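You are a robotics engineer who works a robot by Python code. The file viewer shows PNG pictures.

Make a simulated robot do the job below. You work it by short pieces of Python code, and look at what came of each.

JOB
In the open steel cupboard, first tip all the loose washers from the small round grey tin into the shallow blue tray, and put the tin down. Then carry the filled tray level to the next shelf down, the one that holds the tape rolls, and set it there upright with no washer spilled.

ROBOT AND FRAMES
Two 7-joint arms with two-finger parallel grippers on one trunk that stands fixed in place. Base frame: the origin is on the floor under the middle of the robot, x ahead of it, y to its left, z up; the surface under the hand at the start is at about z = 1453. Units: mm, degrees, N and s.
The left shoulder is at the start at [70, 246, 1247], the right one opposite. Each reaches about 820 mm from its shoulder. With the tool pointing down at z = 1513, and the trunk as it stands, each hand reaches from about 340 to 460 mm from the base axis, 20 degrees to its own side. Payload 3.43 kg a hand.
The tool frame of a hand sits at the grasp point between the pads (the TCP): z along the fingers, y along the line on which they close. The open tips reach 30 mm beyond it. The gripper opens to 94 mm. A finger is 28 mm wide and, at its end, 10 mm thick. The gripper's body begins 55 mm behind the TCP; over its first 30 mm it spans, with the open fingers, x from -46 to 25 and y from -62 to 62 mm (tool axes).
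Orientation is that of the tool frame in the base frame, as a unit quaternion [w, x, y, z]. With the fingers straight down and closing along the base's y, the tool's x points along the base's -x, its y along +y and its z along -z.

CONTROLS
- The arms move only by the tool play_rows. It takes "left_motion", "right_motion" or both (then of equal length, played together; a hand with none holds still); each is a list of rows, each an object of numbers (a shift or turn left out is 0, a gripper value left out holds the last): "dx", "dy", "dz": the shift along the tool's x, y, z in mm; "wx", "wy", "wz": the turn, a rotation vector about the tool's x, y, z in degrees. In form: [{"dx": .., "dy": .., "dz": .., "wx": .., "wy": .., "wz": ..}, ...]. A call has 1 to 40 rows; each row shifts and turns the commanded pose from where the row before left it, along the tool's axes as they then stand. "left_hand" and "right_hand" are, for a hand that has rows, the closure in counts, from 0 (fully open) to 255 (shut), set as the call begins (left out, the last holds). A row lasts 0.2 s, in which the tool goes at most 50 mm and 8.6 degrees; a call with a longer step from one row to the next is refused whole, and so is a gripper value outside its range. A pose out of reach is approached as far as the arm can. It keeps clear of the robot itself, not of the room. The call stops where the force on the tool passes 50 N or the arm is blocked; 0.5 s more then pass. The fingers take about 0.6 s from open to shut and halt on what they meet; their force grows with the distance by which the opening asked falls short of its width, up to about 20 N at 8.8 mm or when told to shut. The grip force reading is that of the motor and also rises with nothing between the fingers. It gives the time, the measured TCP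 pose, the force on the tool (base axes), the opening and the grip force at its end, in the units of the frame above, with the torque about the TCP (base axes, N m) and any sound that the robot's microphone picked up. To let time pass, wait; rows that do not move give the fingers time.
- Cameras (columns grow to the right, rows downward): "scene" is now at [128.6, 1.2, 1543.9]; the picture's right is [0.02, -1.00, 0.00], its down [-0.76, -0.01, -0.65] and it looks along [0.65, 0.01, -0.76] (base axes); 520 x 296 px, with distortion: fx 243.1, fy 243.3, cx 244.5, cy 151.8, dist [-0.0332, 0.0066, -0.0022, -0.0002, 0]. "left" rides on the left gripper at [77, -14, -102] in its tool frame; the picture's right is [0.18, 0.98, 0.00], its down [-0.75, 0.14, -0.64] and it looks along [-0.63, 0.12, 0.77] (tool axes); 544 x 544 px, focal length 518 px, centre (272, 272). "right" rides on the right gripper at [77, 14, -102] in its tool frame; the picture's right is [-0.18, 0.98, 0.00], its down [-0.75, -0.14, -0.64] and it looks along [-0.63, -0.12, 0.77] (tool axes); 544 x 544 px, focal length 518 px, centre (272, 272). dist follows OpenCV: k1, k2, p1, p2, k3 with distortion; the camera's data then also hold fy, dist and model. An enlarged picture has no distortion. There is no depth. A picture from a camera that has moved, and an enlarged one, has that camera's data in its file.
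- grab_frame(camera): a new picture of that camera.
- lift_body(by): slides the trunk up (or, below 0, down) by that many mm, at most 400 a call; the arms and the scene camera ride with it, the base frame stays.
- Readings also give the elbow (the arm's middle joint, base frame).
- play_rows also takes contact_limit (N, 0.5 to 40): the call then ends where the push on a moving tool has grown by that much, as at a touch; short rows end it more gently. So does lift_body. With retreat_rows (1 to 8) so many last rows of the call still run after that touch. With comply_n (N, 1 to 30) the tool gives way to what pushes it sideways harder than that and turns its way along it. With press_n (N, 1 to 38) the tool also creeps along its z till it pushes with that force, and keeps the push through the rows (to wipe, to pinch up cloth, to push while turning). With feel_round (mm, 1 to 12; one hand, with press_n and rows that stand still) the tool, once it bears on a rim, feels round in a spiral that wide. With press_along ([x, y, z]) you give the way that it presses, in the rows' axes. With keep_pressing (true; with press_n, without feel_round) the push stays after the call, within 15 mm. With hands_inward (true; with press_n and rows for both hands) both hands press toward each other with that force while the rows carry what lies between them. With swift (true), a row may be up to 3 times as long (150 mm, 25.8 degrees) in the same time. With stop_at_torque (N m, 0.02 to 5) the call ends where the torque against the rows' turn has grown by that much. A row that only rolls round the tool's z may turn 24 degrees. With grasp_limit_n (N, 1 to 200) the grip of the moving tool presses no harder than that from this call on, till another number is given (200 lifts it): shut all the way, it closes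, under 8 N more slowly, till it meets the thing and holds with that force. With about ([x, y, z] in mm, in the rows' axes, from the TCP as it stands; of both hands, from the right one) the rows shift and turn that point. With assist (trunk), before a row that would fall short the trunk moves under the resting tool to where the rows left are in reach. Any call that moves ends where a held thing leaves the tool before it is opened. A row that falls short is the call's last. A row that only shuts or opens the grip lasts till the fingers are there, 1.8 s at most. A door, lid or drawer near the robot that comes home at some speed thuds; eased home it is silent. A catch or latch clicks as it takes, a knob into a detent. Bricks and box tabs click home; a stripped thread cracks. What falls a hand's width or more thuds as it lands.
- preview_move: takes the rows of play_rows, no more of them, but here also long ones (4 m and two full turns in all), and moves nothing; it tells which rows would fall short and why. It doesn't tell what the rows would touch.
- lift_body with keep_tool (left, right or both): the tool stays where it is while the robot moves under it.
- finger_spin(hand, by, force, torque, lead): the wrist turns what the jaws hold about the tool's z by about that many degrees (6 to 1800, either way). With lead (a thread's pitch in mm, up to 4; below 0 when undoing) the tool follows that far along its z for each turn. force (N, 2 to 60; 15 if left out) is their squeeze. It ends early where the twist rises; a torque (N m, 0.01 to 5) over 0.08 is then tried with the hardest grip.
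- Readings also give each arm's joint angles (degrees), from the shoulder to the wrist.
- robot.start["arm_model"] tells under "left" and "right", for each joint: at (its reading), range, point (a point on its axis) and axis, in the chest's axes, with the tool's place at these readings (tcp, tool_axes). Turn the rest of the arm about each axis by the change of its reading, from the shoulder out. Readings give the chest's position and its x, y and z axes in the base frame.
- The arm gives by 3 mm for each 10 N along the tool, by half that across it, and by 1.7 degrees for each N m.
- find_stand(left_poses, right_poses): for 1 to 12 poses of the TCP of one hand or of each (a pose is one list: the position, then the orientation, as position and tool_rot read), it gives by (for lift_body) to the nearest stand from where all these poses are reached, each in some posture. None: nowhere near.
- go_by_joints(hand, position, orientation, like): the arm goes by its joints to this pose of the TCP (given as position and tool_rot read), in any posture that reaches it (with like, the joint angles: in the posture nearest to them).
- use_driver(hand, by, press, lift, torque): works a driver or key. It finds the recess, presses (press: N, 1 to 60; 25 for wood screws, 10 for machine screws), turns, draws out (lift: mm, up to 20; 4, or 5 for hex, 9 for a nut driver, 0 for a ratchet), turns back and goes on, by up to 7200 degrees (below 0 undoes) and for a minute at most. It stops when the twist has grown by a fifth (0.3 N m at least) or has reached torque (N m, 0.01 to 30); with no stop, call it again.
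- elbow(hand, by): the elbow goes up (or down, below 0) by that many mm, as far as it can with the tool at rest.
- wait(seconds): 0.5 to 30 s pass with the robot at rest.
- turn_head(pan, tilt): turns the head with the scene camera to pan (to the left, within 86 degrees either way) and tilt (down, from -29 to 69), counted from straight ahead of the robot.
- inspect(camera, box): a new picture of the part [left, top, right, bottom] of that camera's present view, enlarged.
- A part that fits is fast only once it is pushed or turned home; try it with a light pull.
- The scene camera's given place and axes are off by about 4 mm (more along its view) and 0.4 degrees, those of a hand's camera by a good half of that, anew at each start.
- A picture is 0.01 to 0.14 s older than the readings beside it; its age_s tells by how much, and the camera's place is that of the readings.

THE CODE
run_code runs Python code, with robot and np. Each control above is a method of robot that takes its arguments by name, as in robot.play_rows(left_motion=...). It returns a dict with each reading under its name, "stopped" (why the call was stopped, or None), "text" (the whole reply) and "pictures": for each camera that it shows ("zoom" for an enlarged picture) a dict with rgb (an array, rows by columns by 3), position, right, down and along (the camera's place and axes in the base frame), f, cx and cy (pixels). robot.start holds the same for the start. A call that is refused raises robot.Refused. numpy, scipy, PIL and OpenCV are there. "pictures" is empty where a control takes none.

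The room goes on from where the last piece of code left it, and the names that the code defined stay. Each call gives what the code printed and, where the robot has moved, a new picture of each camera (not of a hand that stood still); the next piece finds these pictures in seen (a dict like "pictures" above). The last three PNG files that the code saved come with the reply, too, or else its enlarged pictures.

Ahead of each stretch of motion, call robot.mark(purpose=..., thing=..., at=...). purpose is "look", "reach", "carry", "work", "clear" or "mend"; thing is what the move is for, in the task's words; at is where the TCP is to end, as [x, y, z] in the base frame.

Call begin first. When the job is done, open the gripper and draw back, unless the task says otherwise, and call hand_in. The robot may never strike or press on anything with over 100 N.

Request:
begin()

```text
The code runs in /workdir/runs/start0.
time: 0.0
left_position: [401.9, 134.6, 1417.5]
left_tool_rot: [0.002, 0.0, 1.0, 0.001]
left_force: [-0.3, 0.0, -0.7]
left_ft_torque: [0.03, 0.01, 0.0]
left_gripper_width: 94.0
left_finger_force: 0.0
left_joint angles: [166.3, 23.3, 48.8, 84.9, 19.5, -127.9, 87.7]
left_elbow: [153.5, 341.4, 1508.9]
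right_position: [493.4, -283.2, 1489.4]
right_tool_rot: [0.001, 0.0, 1.0, 0.0]
right_force: [-0.4, -0.7, -0.1]
right_ft_torque: [0.0, -0.01, -0.01]
right_gripper_width: 93.9
right_finger_force: 0.1
right_joint angles: [157.2, -0.4, -10.5, 40.9, 115.9, 158.4, 103.5]
right_elbow: [207.6, -249.8, 1502.0]
trunk travel left (down, up): [-827.0, 13.0]
chest position: [-0.1, -0.6, 1247.0]
chest axes: [[1.0, 0.0004, -0.0001], [-0.0004, 1.0, 0.0], [0.0001, 0.0, 1.0]]
head pan, tilt: [0.9, 49.4]
at 0 s; pictures: scene, right, left
```

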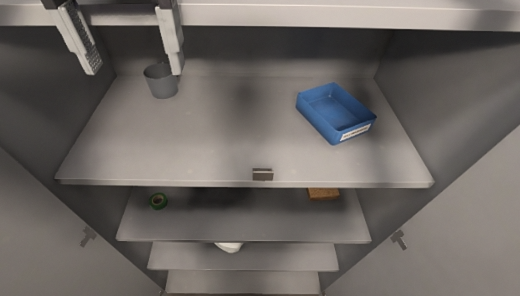

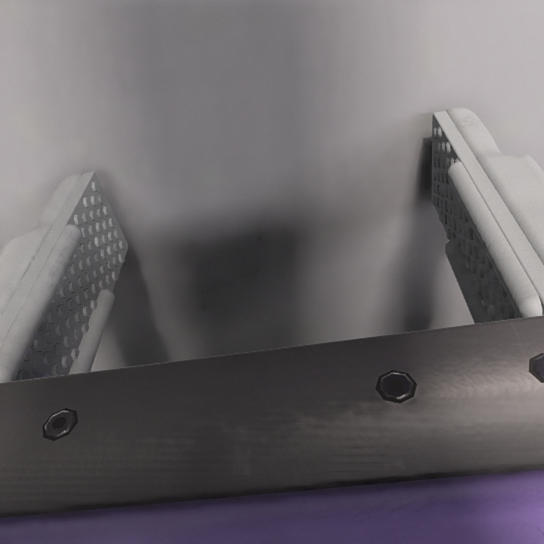

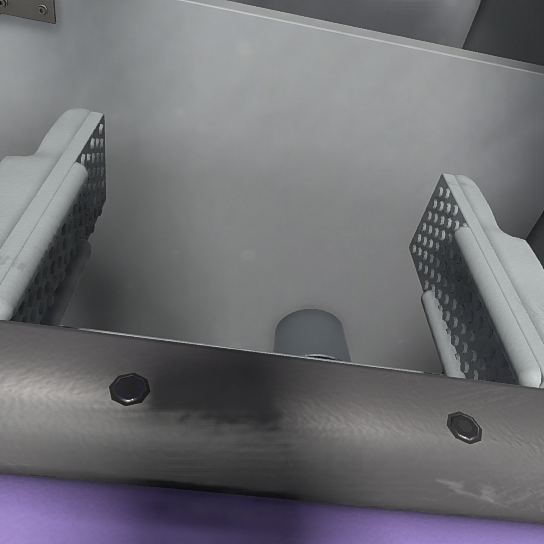

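```python
import json
s=robot.start
for k,v in s.items():
    if k!='pictures' and k!='text': print(k, v)
for c,p in s['pictures'].items():
    print(c,{k:v for k,v in p.items() if k!='rgb'}, p['rgb'].shape)
from PIL import Image
Image.fromarray(s['pictures']['scene']['rgb']).resize((1560,888),Image.LANCZOS).save('s0.png')
z1=robot.inspect(camera='scene',box=[120,40,220,120])
z2=robot.inspect(camera='scene',box=[280,70,390,160])
Image.fromarray(z1['pictures']['zoom']['rgb']).save('z1.png')
Image.fromarray(z2['pictures']['zoom']['rgb']).save('z2.png')
print({k:v for k,v in z1['pictures']['zoom'].items() if k!='rgb'}, z1['pictures']['zoom']['rgb'].shape)
print(z1['text'])
```

```text
stopped None
time 0.0
left_position [401.9, 134.6, 1417.5]
left_tool_rot [0.002, 0.0, 1.0, 0.001]
left_force [-0.3, 0.0, -0.7]
left_ft_torque [0.03, 0.01, 0.0]
left_gripper_width 94.0
left_finger_force 0.0
left_joint angles [166.3, 23.3, 48.8, 84.9, 19.5, -127.9, 87.7]
left_elbow [153.5, 341.4, 1508.9]
right_position [493.4, -283.2, 1489.4]
right_tool_rot [0.001, 0.0, 1.0, 0.0]
right_force [-0.4, -0.7, -0.1]
right_ft_torque [0.0, -0.01, -0.01]
right_gripper_width 93.9
right_finger_force 0.1
right_joint angles [157.2, -0.4, -10.5, 40.9, 115.9, 158.4, 103.5]
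right_elbow [207.6, -249.8, 1502.0]
trunk travel left (down, up) [-827.0, 13.0]
chest position [-0.1, -0.6, 1247.0]
chest axes [[1.0, 0.0004, -0.0001], [-0.0004, 1.0, 0.0], [0.0001, 0.0, 1.0]]
head pan, tilt [0.9, 49.4]
arm_model {'left': {'at': [166.35, 23.28, 48.84, 84.9, 19.51, -127.94, 87.69], 'range': [[-66.0, 170.0], [-23.0, 147.0], [-147.0, 147.0], [2.0, 144.0], [-164.0, 164.0], [-164.0, 164.0], [-172.0, 172.0]], 'point': [[69.9, 177.1, 0.1], [69.9, 246.3, 0.1], [88.7, 280.6, 77.6], [153.7, 340.2, 262.5], [235.9, 283.8, 311.3], [401.1, 135.1, 359.7], [401.2, 135.0, 304.7]], 'axis': [[0.0, -1.0, 0.0], [-0.9718, 0.0, 0.2359], [-0.2167, -0.3952, -0.8926], [0.6703, 0.6045, -0.4304], [-0.7262, 0.6537, -0.2127], [-0.8662, -0.0348, 0.4986], [-0.0019, 0.0008, 1.0]], 'slides': [False, False, False, False, False, False, False], 'tcp': [401.4, 134.9, 169.7], 'tool_axes': [[-1.0, -0.0003, -0.0019], [-0.0003, 1.0, -0.0008], [0.0019, -0.0008, -1.0]]}, 'right': {'at': [157.16, -0.44, -10.54, 40.88, 115.91, 158.39, 103.54], 'range': [[-66.0, 170.0], [-23.0, 147.0], [-147.0, 147.0], [2.0, 144.0], [-164.0, 164.0], [-164.0, 164.0], [-172.0, 172.0]], 'point': [[69.9, -177.0, 0.1], [69.9, -246.3, 0.1], [103.6, -245.6, 80.1], [209.1, -249.4, 255.7], [291.2, -257.4, 330.0], [492.9, -283.3, 431.9], [492.9, -283.3, 376.9]], 'axis': [[0.0, -1.0, 0.0], [0.9217, 0.0, -0.388], [0.388, 0.0078, 0.9216], [0.1657, 0.9831, -0.078], [0.8868, -0.1139, 0.448], [0.8423, 0.2033, -0.4992], [0.0011, 0.0001, -1.0]], 'slides': [False, False, False, False, False, False, False], 'tcp': [493.1, -283.3, 241.9], 'tool_axes': [[-1.0, -0.0005, -0.0011], [-0.0005, 1.0, 0.0001], [0.0011, 0.0001, -1.0]]}}
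scene {'position': array([1.2860e+02, 1.2000e+00, 1.5439e+03]), 'right': array([ 0.0162, -0.9999,  0.    ]), 'down': array([-0.7596, -0.0123, -0.6503]), 'along': array([ 0.6502,  0.0106, -0.7597]), 'f': 243.1, 'cx': 244.5, 'cy': 151.8, 'fy': 243.3, 'dist': array([-0.0332,  0.0066, -0.0022, -0.0002,  0.    ]), 'model': 'radial', 'age_s': 0.045} (296, 520, 3)
right {'position': array([ 415.8, -270.1, 1591.9]), 'right': array([ 1.842e-01,  9.829e-01, -5.000e-04]), 'down': array([ 0.7528, -0.1409,  0.643 ]), 'along': array([ 0.6319, -0.1188, -0.7659]), 'f': 518.4, 'cx': 272.0, 'cy': 272.0, 'age_s': 0.02} (544, 544, 3)
left {'position': array([ 325.8,  120.6, 1518.5]), 'right': array([-1.847e-01,  9.828e-01, -8.000e-04]), 'down': array([0.7533, 0.1421, 0.6421]), 'along': array([ 0.6312,  0.118 , -0.7666]), 'f': 518.4, 'cx': 272.0, 'cy': 272.0, 'age_s': 0.031} (544, 544, 3)
{'position': array([1.2860e+02, 1.2000e+00, 1.5439e+03]), 'right': array([ 0.0162, -0.9999,  0.    ]), 'down': array([-0.7596, -0.0123, -0.6503]), 'along': array([ 0.6502,  0.0106, -0.7597]), 'f': 885.5, 'cx': 533.9, 'cy': 410.8, 'age_s': 0.045} (295, 520, 3)
3.64 times; it has an f, cx and cy of its own
at 0 s; pictures: s0.png, z1.png, z2.png
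```

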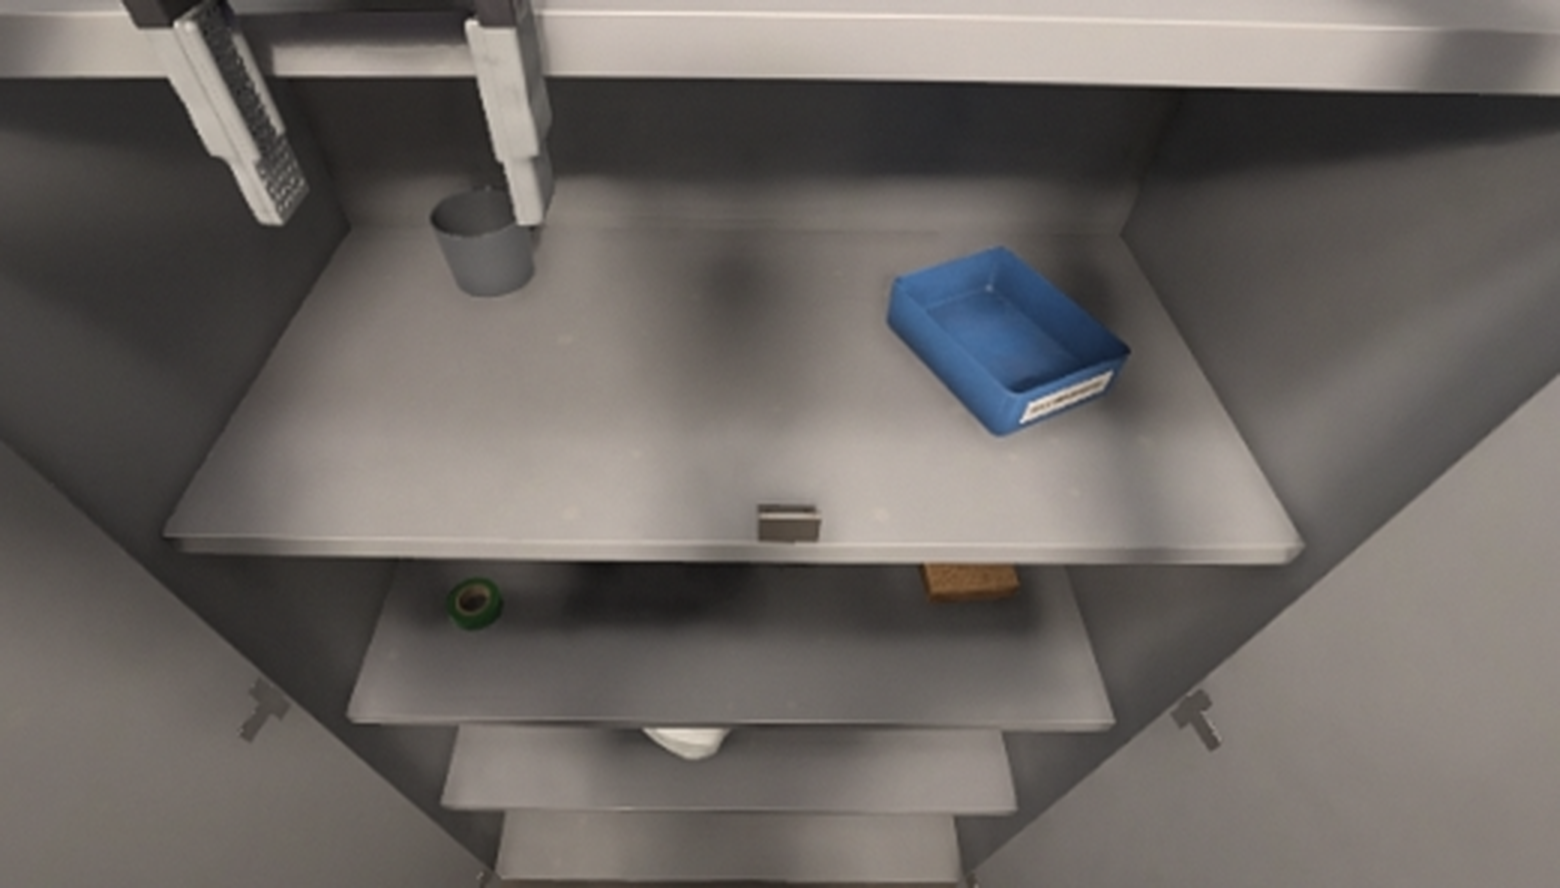

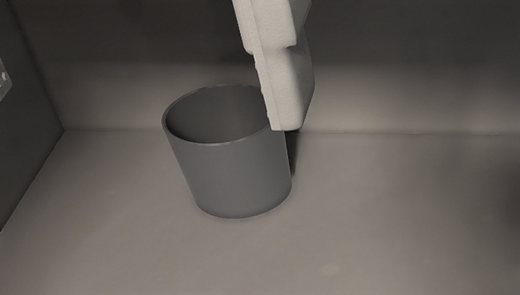

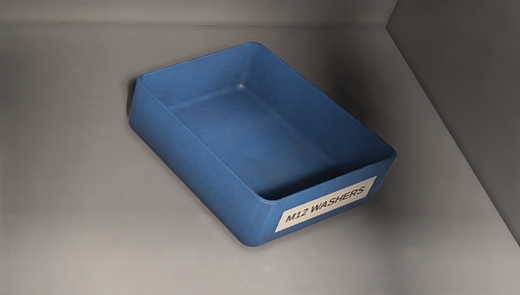

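```python
import cv2
from scipy.spatial.transform import Rotation as Rot
from PIL import ImageDraw
np.set_printoptions(precision=1,suppress=True)
def ray(p,u,v):
    if 'dist' in p and p['dist'] is not None:
        K=np.array([[p['f'],0,p['cx']],[0,p.get('fy',p['f']),p['cy']],[0,0,1]])
        x,y=cv2.undistortPoints(np.array([[[u,v]]],float),K,np.array(p['dist']))[0,0]
    else:
        x=(u-p['cx'])/p['f']; y=(v-p['cy'])/p['f']
    d=x*np.array(p['right'])+y*np.array(p['down'])+np.array(p['along'])
    return np.array(p['position'],float), d/np.linalg.norm(d)
def hit(p,u,v,val,ax=2):
    o,d=ray(p,u,v); return o+d*(val-o[ax])/d[ax]
def proj(p,X):
    X=np.atleast_2d(np.array(X,float))-p['position']
    c=np.stack([X@p['right'],X@p['down'],X@p['along']],1)
    if 'dist' in p and p['dist'] is not None:
        K=np.array([[p['f'],0,p['cx']],[0,p.get('fy',p['f']),p['cy']],[0,0,1]])
        return cv2.projectPoints(c,np.zeros(3),np.zeros(3),K,np.array(p['dist']))[0][:,0]
    return np.stack([c[:,0]/c[:,2]*p['f']+p['cx'],c[:,1]/c[:,2]*p['f']+p['cy']],1)
def tri(*rs):
    A=np.zeros((3,3));b=np.zeros(3)
    for o,d in rs:
        M=np.eye(3)-np.outer(d,d);A+=M;b+=M@o
    X=np.linalg.solve(A,b)
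    return X,[float(np.linalg.norm(np.cross(X-o,d))) for o,d in rs]
def zoom(cam,box,name=None,sc=2):
    p=robot.inspect(camera=cam,box=box)['pictures']['zoom']
    if name: show(p,name,sc)
    return p
def show(p,name,sc=2,pts=None,lines=None):
    im=Image.fromarray(p['rgb']); im=im.resize((im.width*sc,im.height*sc),Image.LANCZOS)
    d=ImageDraw.Draw(im)
    if pts is not None:
        for u,v in (proj(p,pts)+0.5)*sc: d.ellipse([u-2,v-2,u+2,v+2],outline='red')
    if lines is not None:
        for L in lines:
            d.line([tuple(q) for q in (proj(p,L)+0.5)*sc],fill='yellow')
    im.save(name)
S0=s['pictures']['scene'];L0=s['pictures']['left']
Z1=z1['pictures']['zoom'];Z2=z2['pictures']['zoom']
Z3=zoom('scene',[225,150,305,200],'z3.png')
Z4=zoom('left',[0,0,120,120],'z4.png')
Z5=zoom('left',[250,280,370,400],'z5.png')
```

```text
at 0 s; pictures: z3.png, z4.png, z5.png
```

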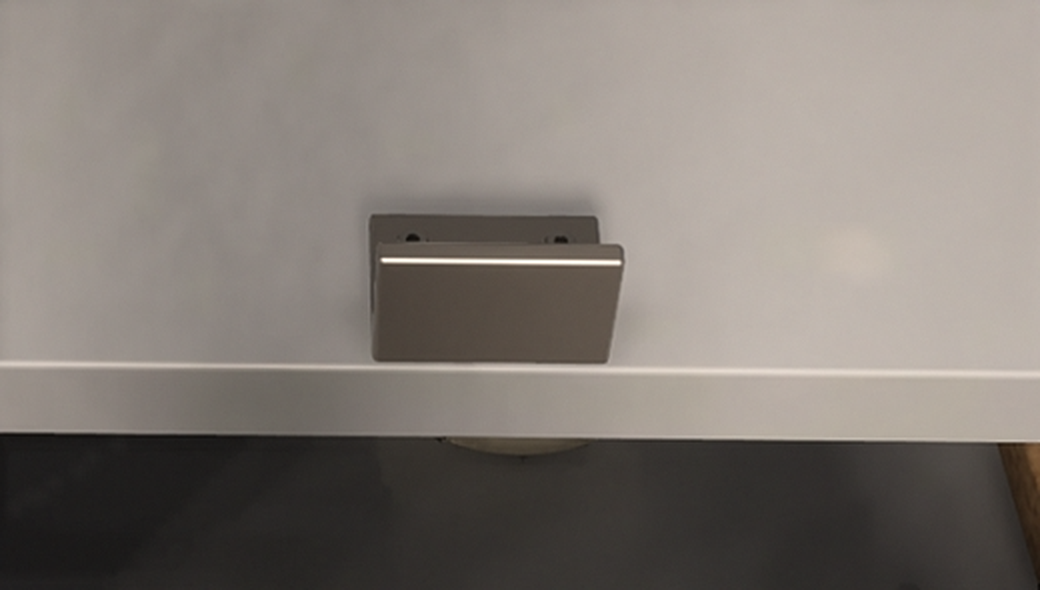

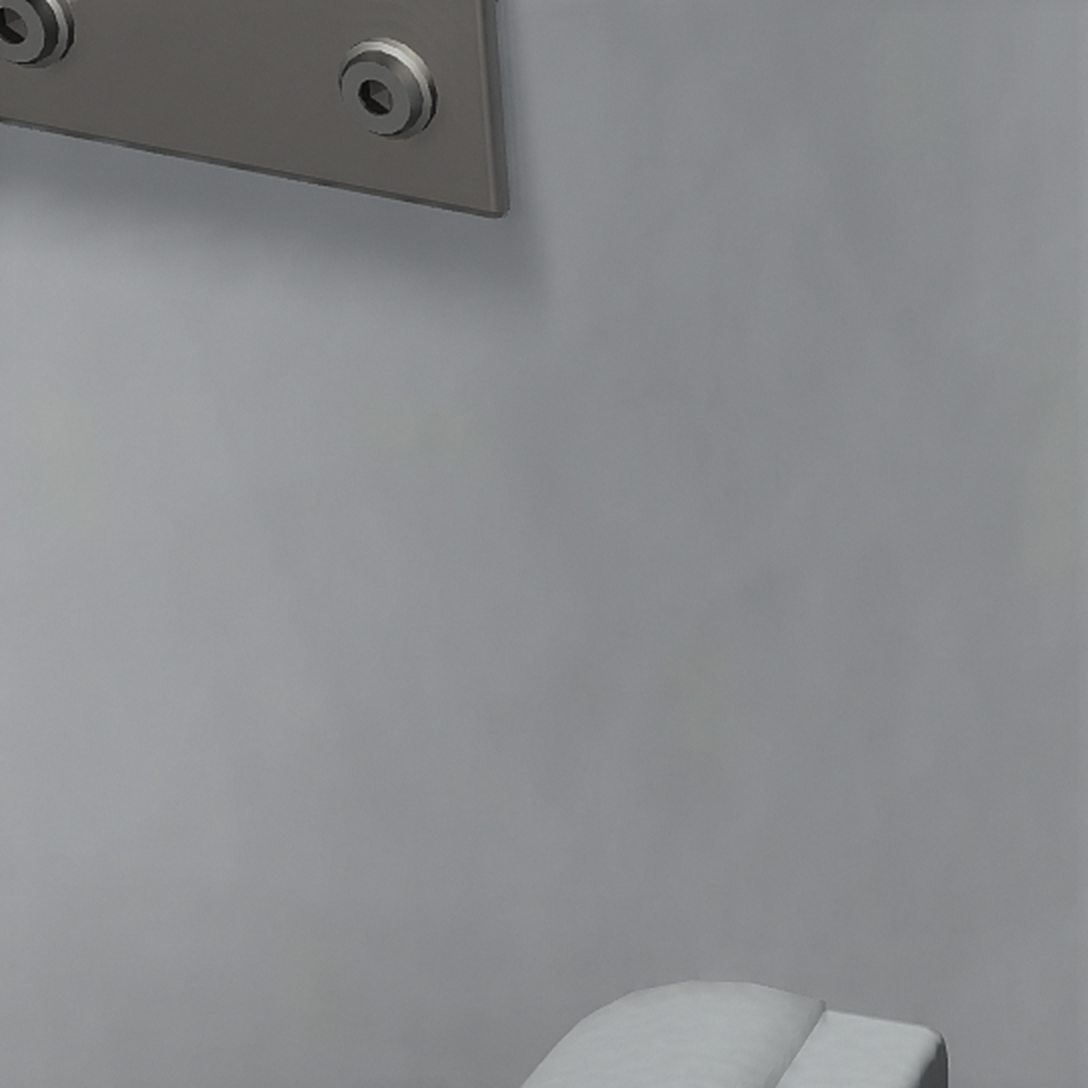

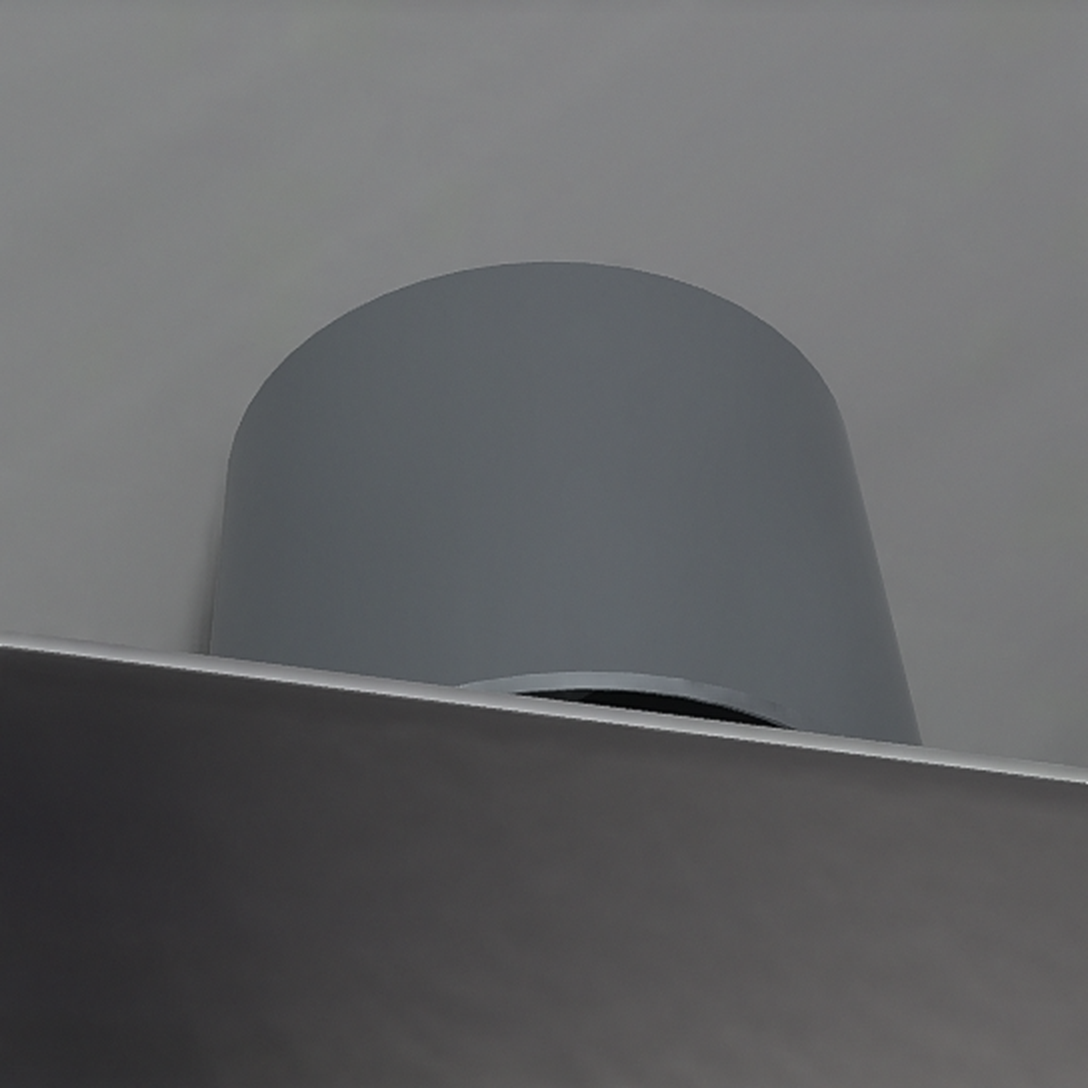

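```python
def r2(p,u,v,sc=2): return ray(p,(u)/sc-0.5,(v)/sc-0.5)
def h2(p,u,v,val,ax=2,sc=2): return hit(p,(u)/sc-0.5,(v)/sc-0.5,val,ax)
print(tri(r2(Z3,371,214),r2(Z4,505,214)))
print(tri(r2(Z3,413,238),r2(Z4,376,97)))
print(tri(r2(Z3,561,240),r2(Z4,10,24)))
for zs in [1150,1160,1170]:
    print('z',zs)
    for n,(u,v) in dict(FL=(165,535),FR=(1303,545),BL=(350,228),BR=(1122,233)).items():
        print(n,h2(S0,u,v,zs,sc=3))
    print('left edge',hit(L0,200,3,zs),hit(L0,540,74,zs))
```

```text
(array([ 455.7,  -13.6, 1109.5]), [3.4292739992331818, 3.429273999233378])
(array([ 447.3,  -21.4, 1113.7]), [3.5724544787455375, 3.5724544787454313])
(array([ 447.1,  -48.9, 1114. ]), [3.5239017514474473, 3.523901751447437])
z 1150
FL [ 390.7  382.8 1150. ]
FR [ 394.9 -366.8 1150. ]
BL [ 755.2  390.5 1150. ]
BR [ 758.8 -366.8 1150. ]
left edge [ 414.9   89.7 1150. ] [ 416.1  328.8 1150. ]
z 1160
FL [ 384.1  373.1 1160. ]
FR [ 388.2 -357.4 1160. ]
BL [ 739.3  380.6 1160. ]
BR [ 742.8 -357.5 1160. ]
left edge [ 412.5   90.5 1160. ] [ 413.6  323.1 1160. ]
z 1170
FL [ 377.4  363.4 1170. ]
FR [ 381.4 -348.1 1170. ]
BL [ 723.3  370.7 1170. ]
BR [ 726.8 -348.2 1170. ]
left edge [ 410.1   91.4 1170. ] [ 411.2  317.5 1170. ]
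at 0 s; pictures: none, as the robot has not moved
```

```python
zs=1107
for n,(u,v) in dict(FL=(165,535),FR=(1303,545),BL=(350,228),BR=(1122,233)).items():
    print(n,h2(S0,u,v,zs,sc=3))
print('left edge',hit(L0,200,3,zs),hit(L0,540,74,zs))
xf=422
for n,(u,v) in dict(lipL=(180,553),lipR=(1288,563),s2L=(349,716),s2R=(1114,720),s3L=(442,804),s3R=(1016,809),s4L=(497,878),s4R=(962,880)).items():
    print(n,h2(S0,u,v,xf,ax=0,sc=3))
print('top front edge',h2(S0,780,15,1453,sc=3),h2(S0,1500,32,1453,sc=3),h2(S0,20,14,1453,sc=3))
for x in [400,420,440]: print('top lower edge',h2(S0,780,77,x,ax=0,sc=3))
print('tin base front', hit(Z1,240,218,zs), h2(Z5,555,261,zs))
print('tin base l/r', h2(Z5,228,470,zs),h2(Z5,842,415,zs))
print('tray base', hit(Z2,250,247,zs),hit(Z2,130,124,zs),hit(Z2,372,198,zs))
print(h2(Z3,373,361,zs),h2(Z3,608,362,zs),h2(Z3,380,259,425,ax=0))
```

```text
FL [ 419.3  424.5 1107. ]
FR [ 424.  -406.9 1107. ]
BL [ 823.6  432.9 1107. ]
BR [ 827.6 -407.  1107. ]
left edge [ 425.3   86.1 1107. ] [ 426.6  353.  1107. ]
lipL [ 422.   431.3 1078.7]
lipR [ 422.  -407.2 1086. ]
s2L [422.  434.9 749.5]
s2R [ 422.  -401.   773.7]
s3L [422.  438.4 404.3]
s3R [ 422.  -397.8  430.1]
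s4L [ 422.   496.  -142.7]
s4R [ 422.  -442.7  -77.3]
top front edge [ 407.7   -9.9 1453. ] [ 404.1 -260.7 1453. ] [ 412.2  264.9 1453. ]
top lower edge [ 400.   -10.5 1435.3]
top lower edge [ 420.   -11.3 1427.3]
top lower edge [ 440.   -12.2 1419.3]
tin base front [ 701.3  245.2 1107. ] [ 708.4  236.  1107. ]
tin base l/r [ 751.7  203.9 1107. ] [ 727.7  277.4 1107. ]
tray base [ 526.2 -206.4 1107. ] [ 668.3 -134.2 1107. ] [ 580.1 -314.2 1107. ]
[ 421.3  -11.3 1107. ] [ 421.8  -54.2 1107. ] [ 425.   -11.9 1133.6]
at 0 s; pictures: none, as the robot has not moved
```

```python
Z6=zoom('scene',[50,210,140,265],'z6.png')
Z7=zoom('scene',[355,210,445,265],'z7.png')
Z8=zoom('scene',[110,170,380,296],'z8.png',3)
```

```text
at 0 s; pictures: z6.png, z7.png, z8.png
```

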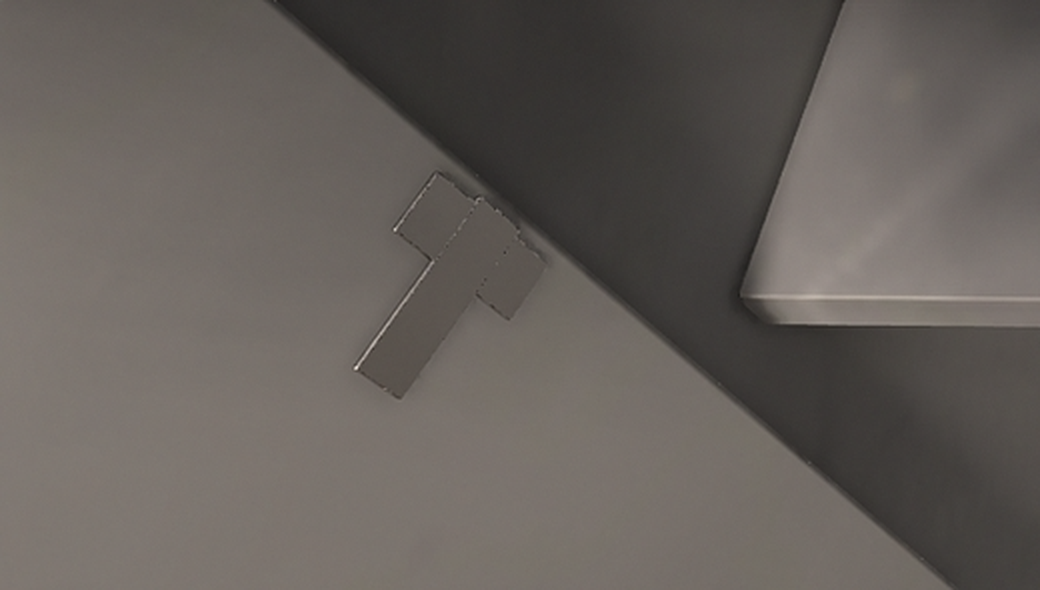

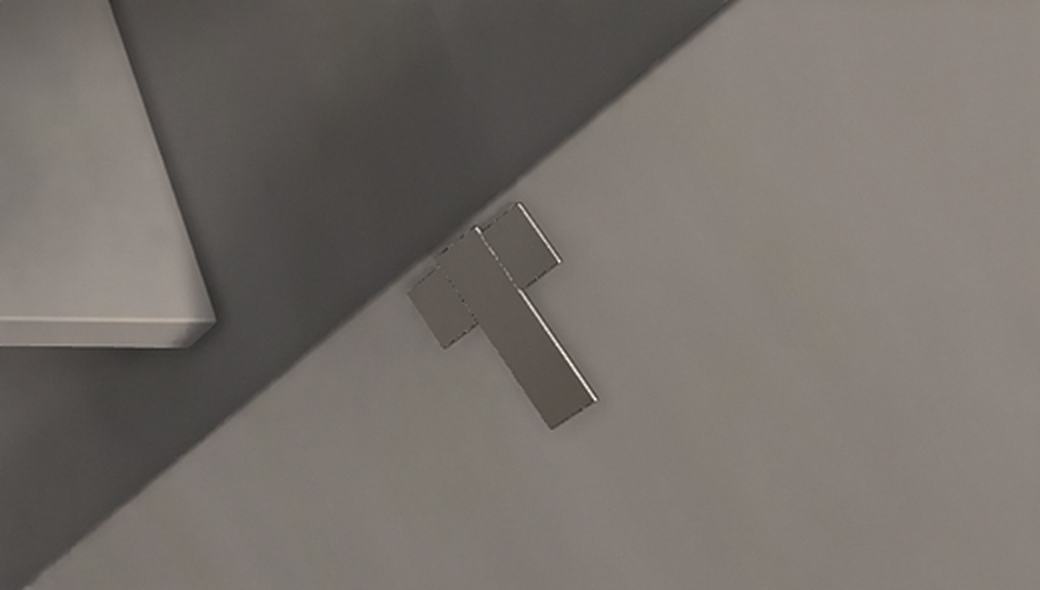

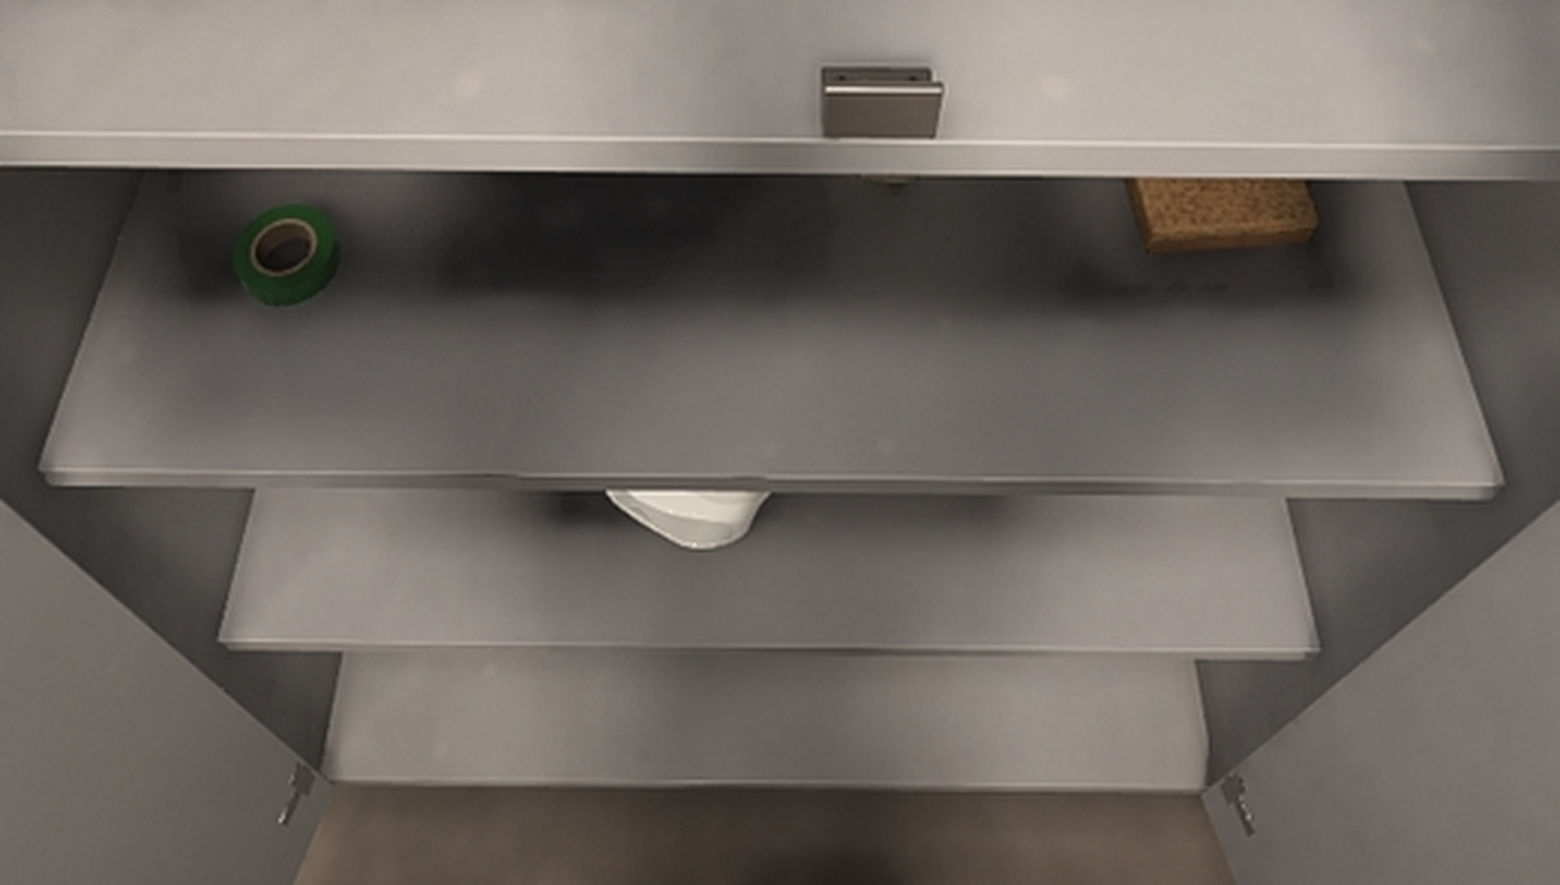

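```python
for nm,p,a,b,sc in [('Lh',Z6,(480,199),(355,369),2),('Rh',Z7,(476,228),(596,401),2),('Lb',Z8,(334,788),(294,884),3),('Rb',Z8,(1199,795),(1238,884),3)]:
    A=h2(p,*a,400,ax=0,sc=sc);B=h2(p,*b,A[2],sc=sc);print(nm,A,B,np.degrees(np.arctan2(B[1]-A[1],-(B[0]-A[0]))))
for n,uv in dict(green=(283,303),tape2=(890,184),corkL=(1148,252),corkR=(1312,241)).items(): print(n,h2(Z8,*uv,761,sc=3))
print(h2(S0,0,437,405,ax=0,sc=3),h2(S0,1560,372,405,ax=0,sc=3))
AM=s['arm_model']
def fk(h,q):
    m=AM[h];R=np.eye(3);t=np.zeros(3);pts=[];axs=[]
    for i in range(7):
        p=np.array(m['point'][i]);a=np.array(m['axis'][i]);a=a/np.linalg.norm(a)
        pts.append(R@p+t);axs.append(R@a)
        Ri=Rot.from_rotvec(a*np.radians(q[i]-m['at'][i])).as_matrix()
        t=t+R@(p-Ri@p);R=R@Ri
    T=np.array(m['tool_axes']).T
    return R@np.array(m['tcp'])+t,R@T,np.array(pts),np.array(axs)
for h in ['left','right']:
    print(fk(h,[0]*7))
r=robot.preview_move(right_motion=[dict(dx=180,dz=-20)])
print(r)
```

```text
Lh [400.  447.9 878.5] [353.4 460.7 878.5] 15.440692091235727
Rh [ 400.  -418.7  892.3] [ 354.5 -431.5  892.3] -15.720141505650496
Lb [400.  455.4 -47.4] [318.  475.8 -47.4] 13.999966710739841
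Rb [ 400.  -407.5   -1.9] [ 327.  -430.9   -1.9] -17.815950532269586
green [524.8 316.3 761. ]
tape2 [617.4 -65.3 761. ]
corkL [ 569.4 -228.6  761. ]
corkR [ 579.1 -335.5  761. ]
[ 405.   444.4 1229.3] [ 405.  -421.1 1294.7]
(array([  70. ,  246.3, -813.8]), array([[-1., -0.,  0.],
       [-0.,  1.,  0.],
       [-0.,  0., -1.]]), array([[  69.9,  177.1,    0.1],
       [  69.9,  246.3,    0.1],
       [  69.9,  246.3,  -86.7],
       [  40.3,  246.3, -289.4],
       [  70. ,  246.3, -396.4],
       [  70. ,  246.3, -623.8],
       [  70.1,  246.3, -678.8]]), array([[ 0. , -1. ,  0. ],
       [ 1. ,  0. ,  0. ],
       [-0. ,  0. ,  1. ],
       [-0. ,  1. ,  0. ],
       [-0. , -0. ,  1. ],
       [ 0. , -0.9,  0.5],
       [-0. , -0. ,  1. ]]))
(array([  70. , -246.2, -813.9]), array([[-1.,  0.,  0.],
       [ 0.,  1.,  0.],
       [-0.,  0., -1.]]), array([[  69.9, -177. ,    0.1],
       [  69.9, -246.3,    0.1],
       [  69.9, -246.3,  -86.7],
       [  40.3, -246.2, -289.5],
       [  69.9, -246.3, -396.5],
       [  70. , -246.2, -623.9],
       [  70. , -246.2, -678.9]]), array([[ 0. , -1. ,  0. ],
       [-1. ,  0. , -0. ],
       [ 0. ,  0. , -1. ],
       [-0. ,  1. ,  0. ],
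       [ 0. ,  0. , -1. ],
       [ 0. , -0.9, -0.5],
       [ 0. ,  0. , -1. ]]))
{'stopped': None, 'text': "right hand would fall short: row 1 (row 1: the arm would meet the robot's body; short by 94.0 mm and 0.0 degrees; no clear posture reaches the last pose from here; it does with the tool turned by [15.0, 0.0, 0.0] degrees about the base axes; with assist the robot looks for a place from which the rows are in reach)", 'right hand would fall short': "row 1 (row 1: the arm would meet the robot's body; short by 94.0 mm and 0.0 degrees; no clear posture reaches the last pose from here; it does with the tool turned by [15.0, 0.0, 0.0] degrees about the base axes; with assist the robot looks for a place from which the rows are in reach)", 'pictures': {}}
at 0 s; pictures: scene
```

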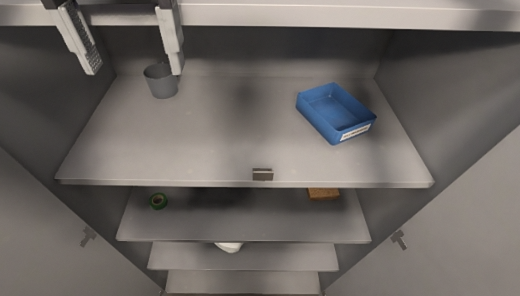

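```python
ZT=zoom('scene',[130,55,200,105]); show(ZT,'zt.png',3)
show(Z2,'z2.png',3)
ZE=zoom('scene',[30,0,200,85]); show(ZE,'ze.png',3)
```

```text
at 0 s; pictures: zt.png, z2.png, ze.png
```

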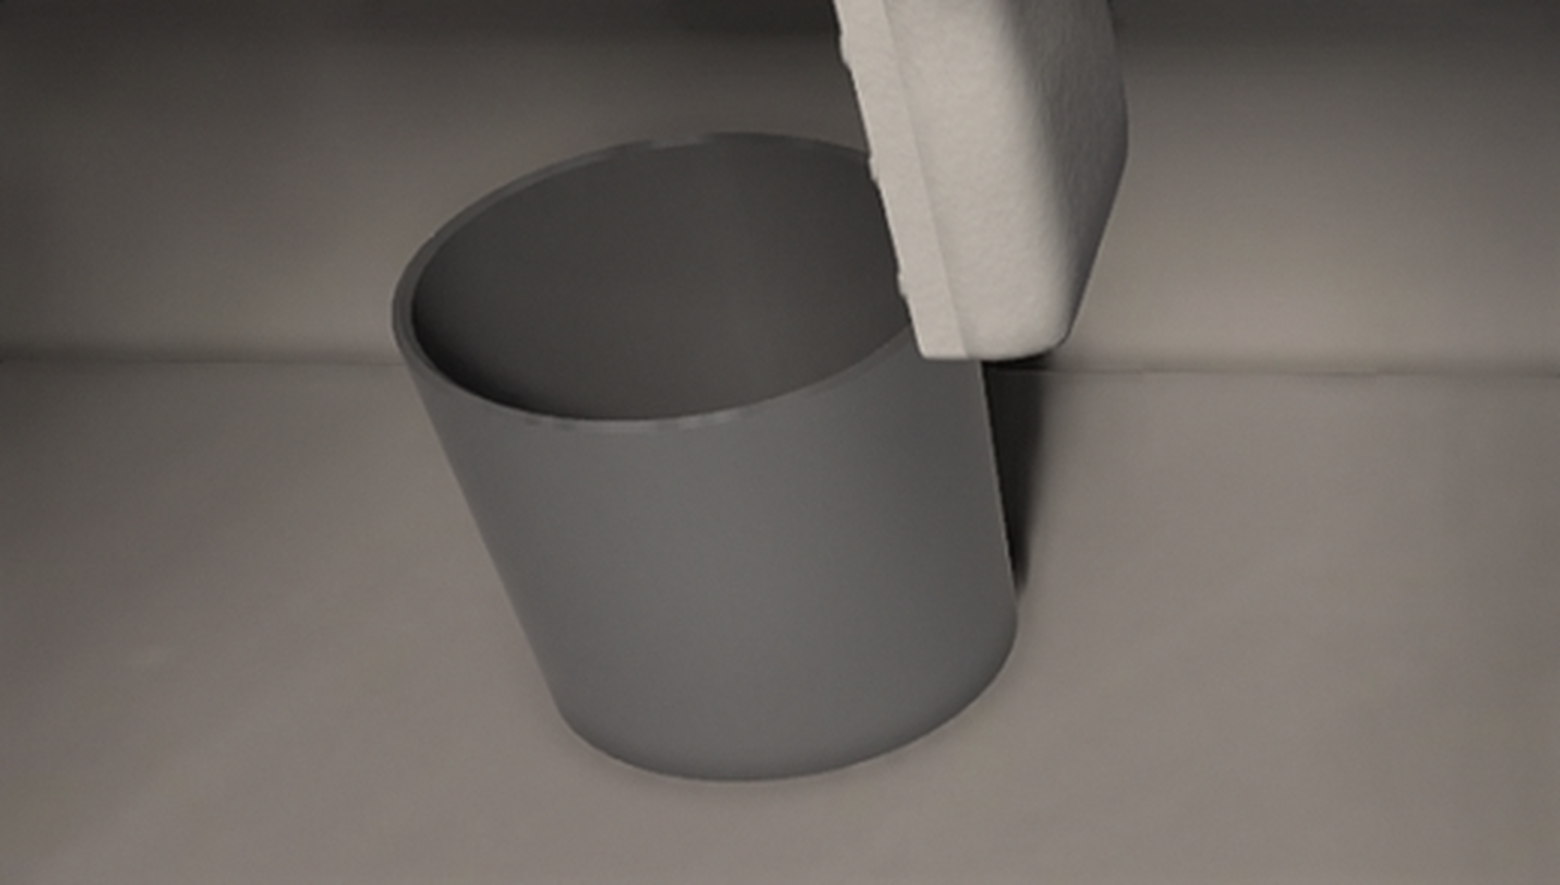

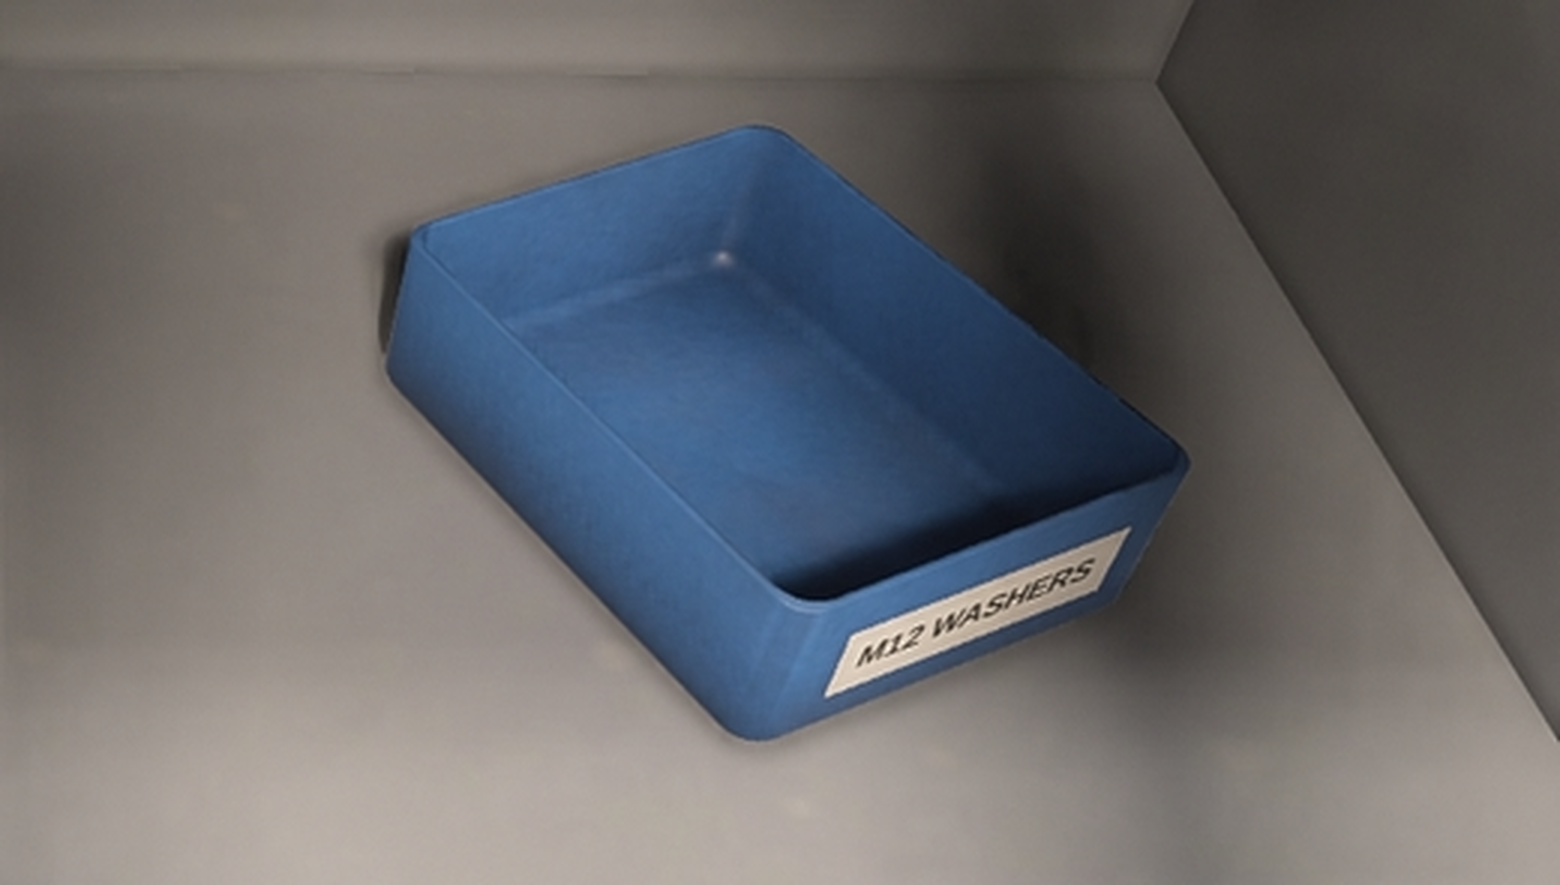

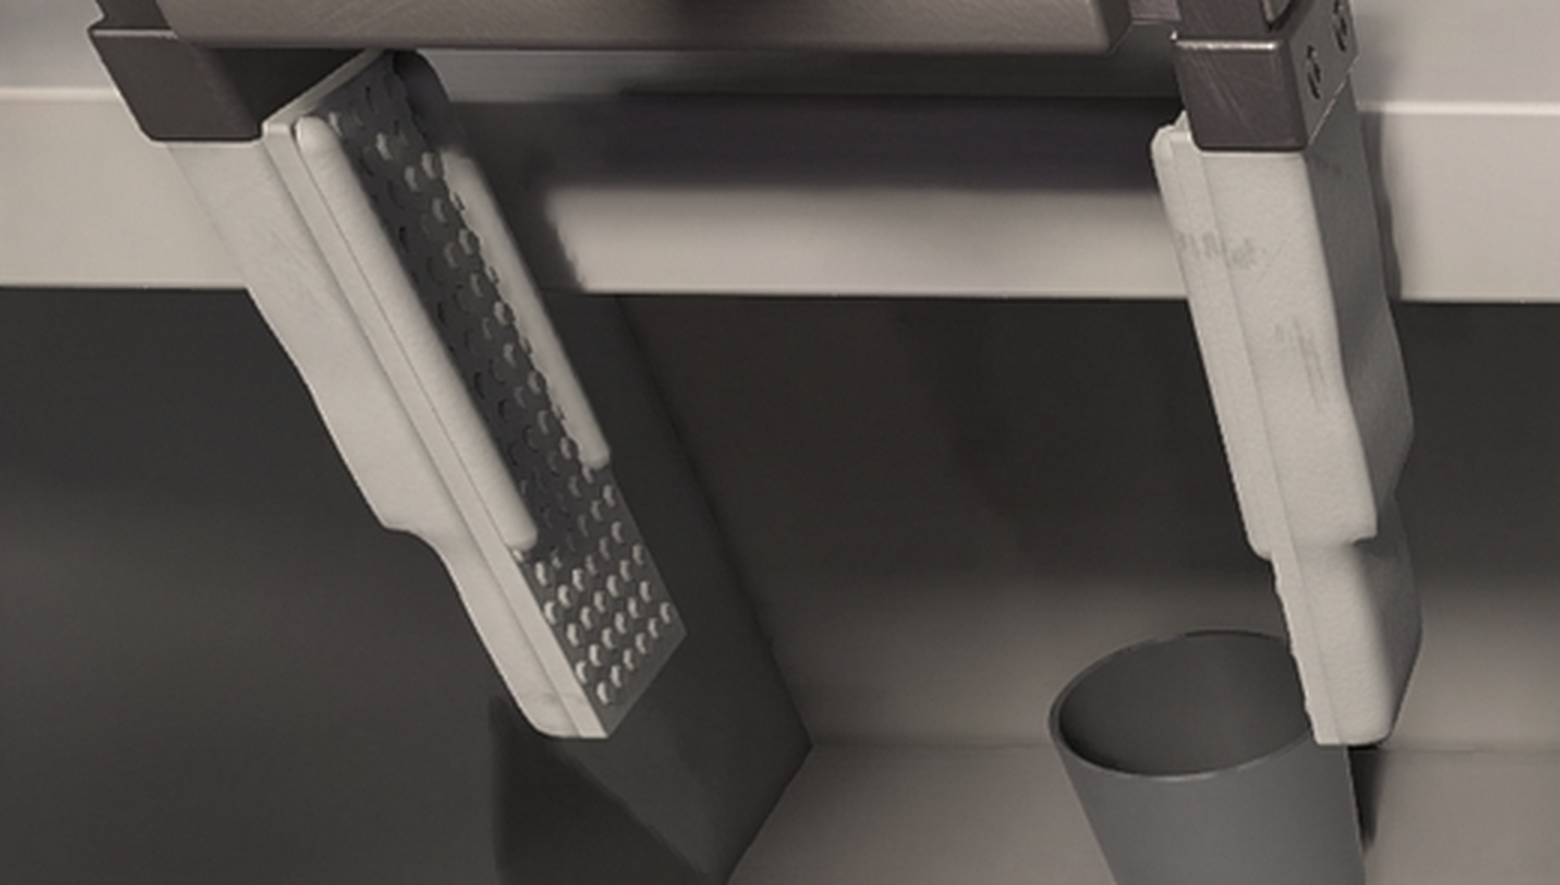

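```python
from scipy.optimize import least_squares
tin_top=[(392,315),(420,245),(500,187),(620,146),(730,132),(850,148),(440,385),(530,422),(630,432),(740,420),(850,378)]
tin_bot=[(570,727),(640,768),(740,781),(850,765),(950,718),(1005,660)]
def fit_tin(p,top,bot,zs,sc=3):
    def f(x):
        return [np.linalg.norm(h2(p,u,v,zs+x[3],sc=sc)[:2]-x[:2])-x[2] for u,v in top]+[np.linalg.norm(h2(p,u,v,zs,sc=sc)[:2]-x[:2])-x[2] for u,v in bot]
    r=least_squares(f,[740,245,38,75]);return r.x,r.fun
print(fit_tin(ZT,tin_top,tin_bot,1107))
print(fit_tin(Z5,[(470,685),(600,671),(700,683),(790,722)],[(235,435),(300,340),(420,283),(555,261),(700,288),(800,350),(835,400)],1107,2))
def sdf_rr(P,c,ang,L,W,r):
    a=np.radians(ang);d=P[:2]-c
    q=np.abs([d@[np.cos(a),np.sin(a)],d@[-np.sin(a),np.cos(a)]])-[L/2-r,W/2-r]
    return np.linalg.norm(np.maximum(q,0))+min(max(q),0)-r
tr_top=[(411,240),(435,219),(600,167),(745,125),(790,135),(1000,303),(1180,443),(1190,463),(1170,480),(1000,542),(830,607),(800,608),(770,593),(600,432),(450,285)]
tr_bot=[(387,370),(450,443),(600,603),(725,730),(755,741),(790,735),(950,668),(1110,603)]
def fit_tray(p,top,bot,zs,sc=3,x0=[620,-225,27,170,125,50,10]):
    def f(x):
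        return [sdf_rr(h2(p,u,v,zs+x[5],sc=sc),x[:2],x[2],x[3],x[4],x[6]) for u,v in top]+[sdf_rr(h2(p,u,v,zs,sc=sc),x[:2],x[2],x[3]-2,x[4]-2,x[6]) for u,v in bot]
    r=least_squares(f,x0);return r.x,r.fun
print(fit_tray(Z2,tr_top,tr_bot,1107))
# finger tips as a check of the scene camera
for uv in [(606,737),(686,633),(1315,742)]: print(h2(ZE,*uv,1387.5,sc=3))
print(h2(ZE,1450,108,1453,sc=3),h2(ZE,1450,108,420,0,sc=3),h2(ZE,1450,302,420,0,sc=3))
```

```text
(array([746.2, 253.8,  44.5,  65.7]), array([ 0.3,  0.8,  0.6,  0. ,  0.2, -0.4, -0.7, -0.4,  0.3,  1.1,  0.4,
       -2.3, -0.2,  0.9,  1.2,  0. , -1.9]))
(array([747.4, 242.9,  39.6,  65.4]), array([-0.1,  0.2,  0.3, -0.6, -0.2,  0.4, -0.4,  0. , -0. ,  0.2,  0.1]))
(array([ 625.4, -222.9,   26.5,  167.6,  127.4,   46.6,    9.7]), array([-0.2, -0. ,  0.4, -0.6, -0.1, -0.6,  0.2,  0.3,  0.5, -0.5, -0.7,
       -0.9, -0.4,  0.6,  0.5,  0.5, -0.4,  0.4, -0.2, -0.2,  0.6, -0.1,
        0.8]))
[ 379.5  183.3 1387.5]
[ 405.9  183.3 1387.5]
[ 379.8   89.6 1387.5]
[ 408.5   64.9 1453. ] [ 420.    67.5 1449.3] [ 420.    71.6 1426.7]
at 0 s; pictures: none, as the robot has not moved
```

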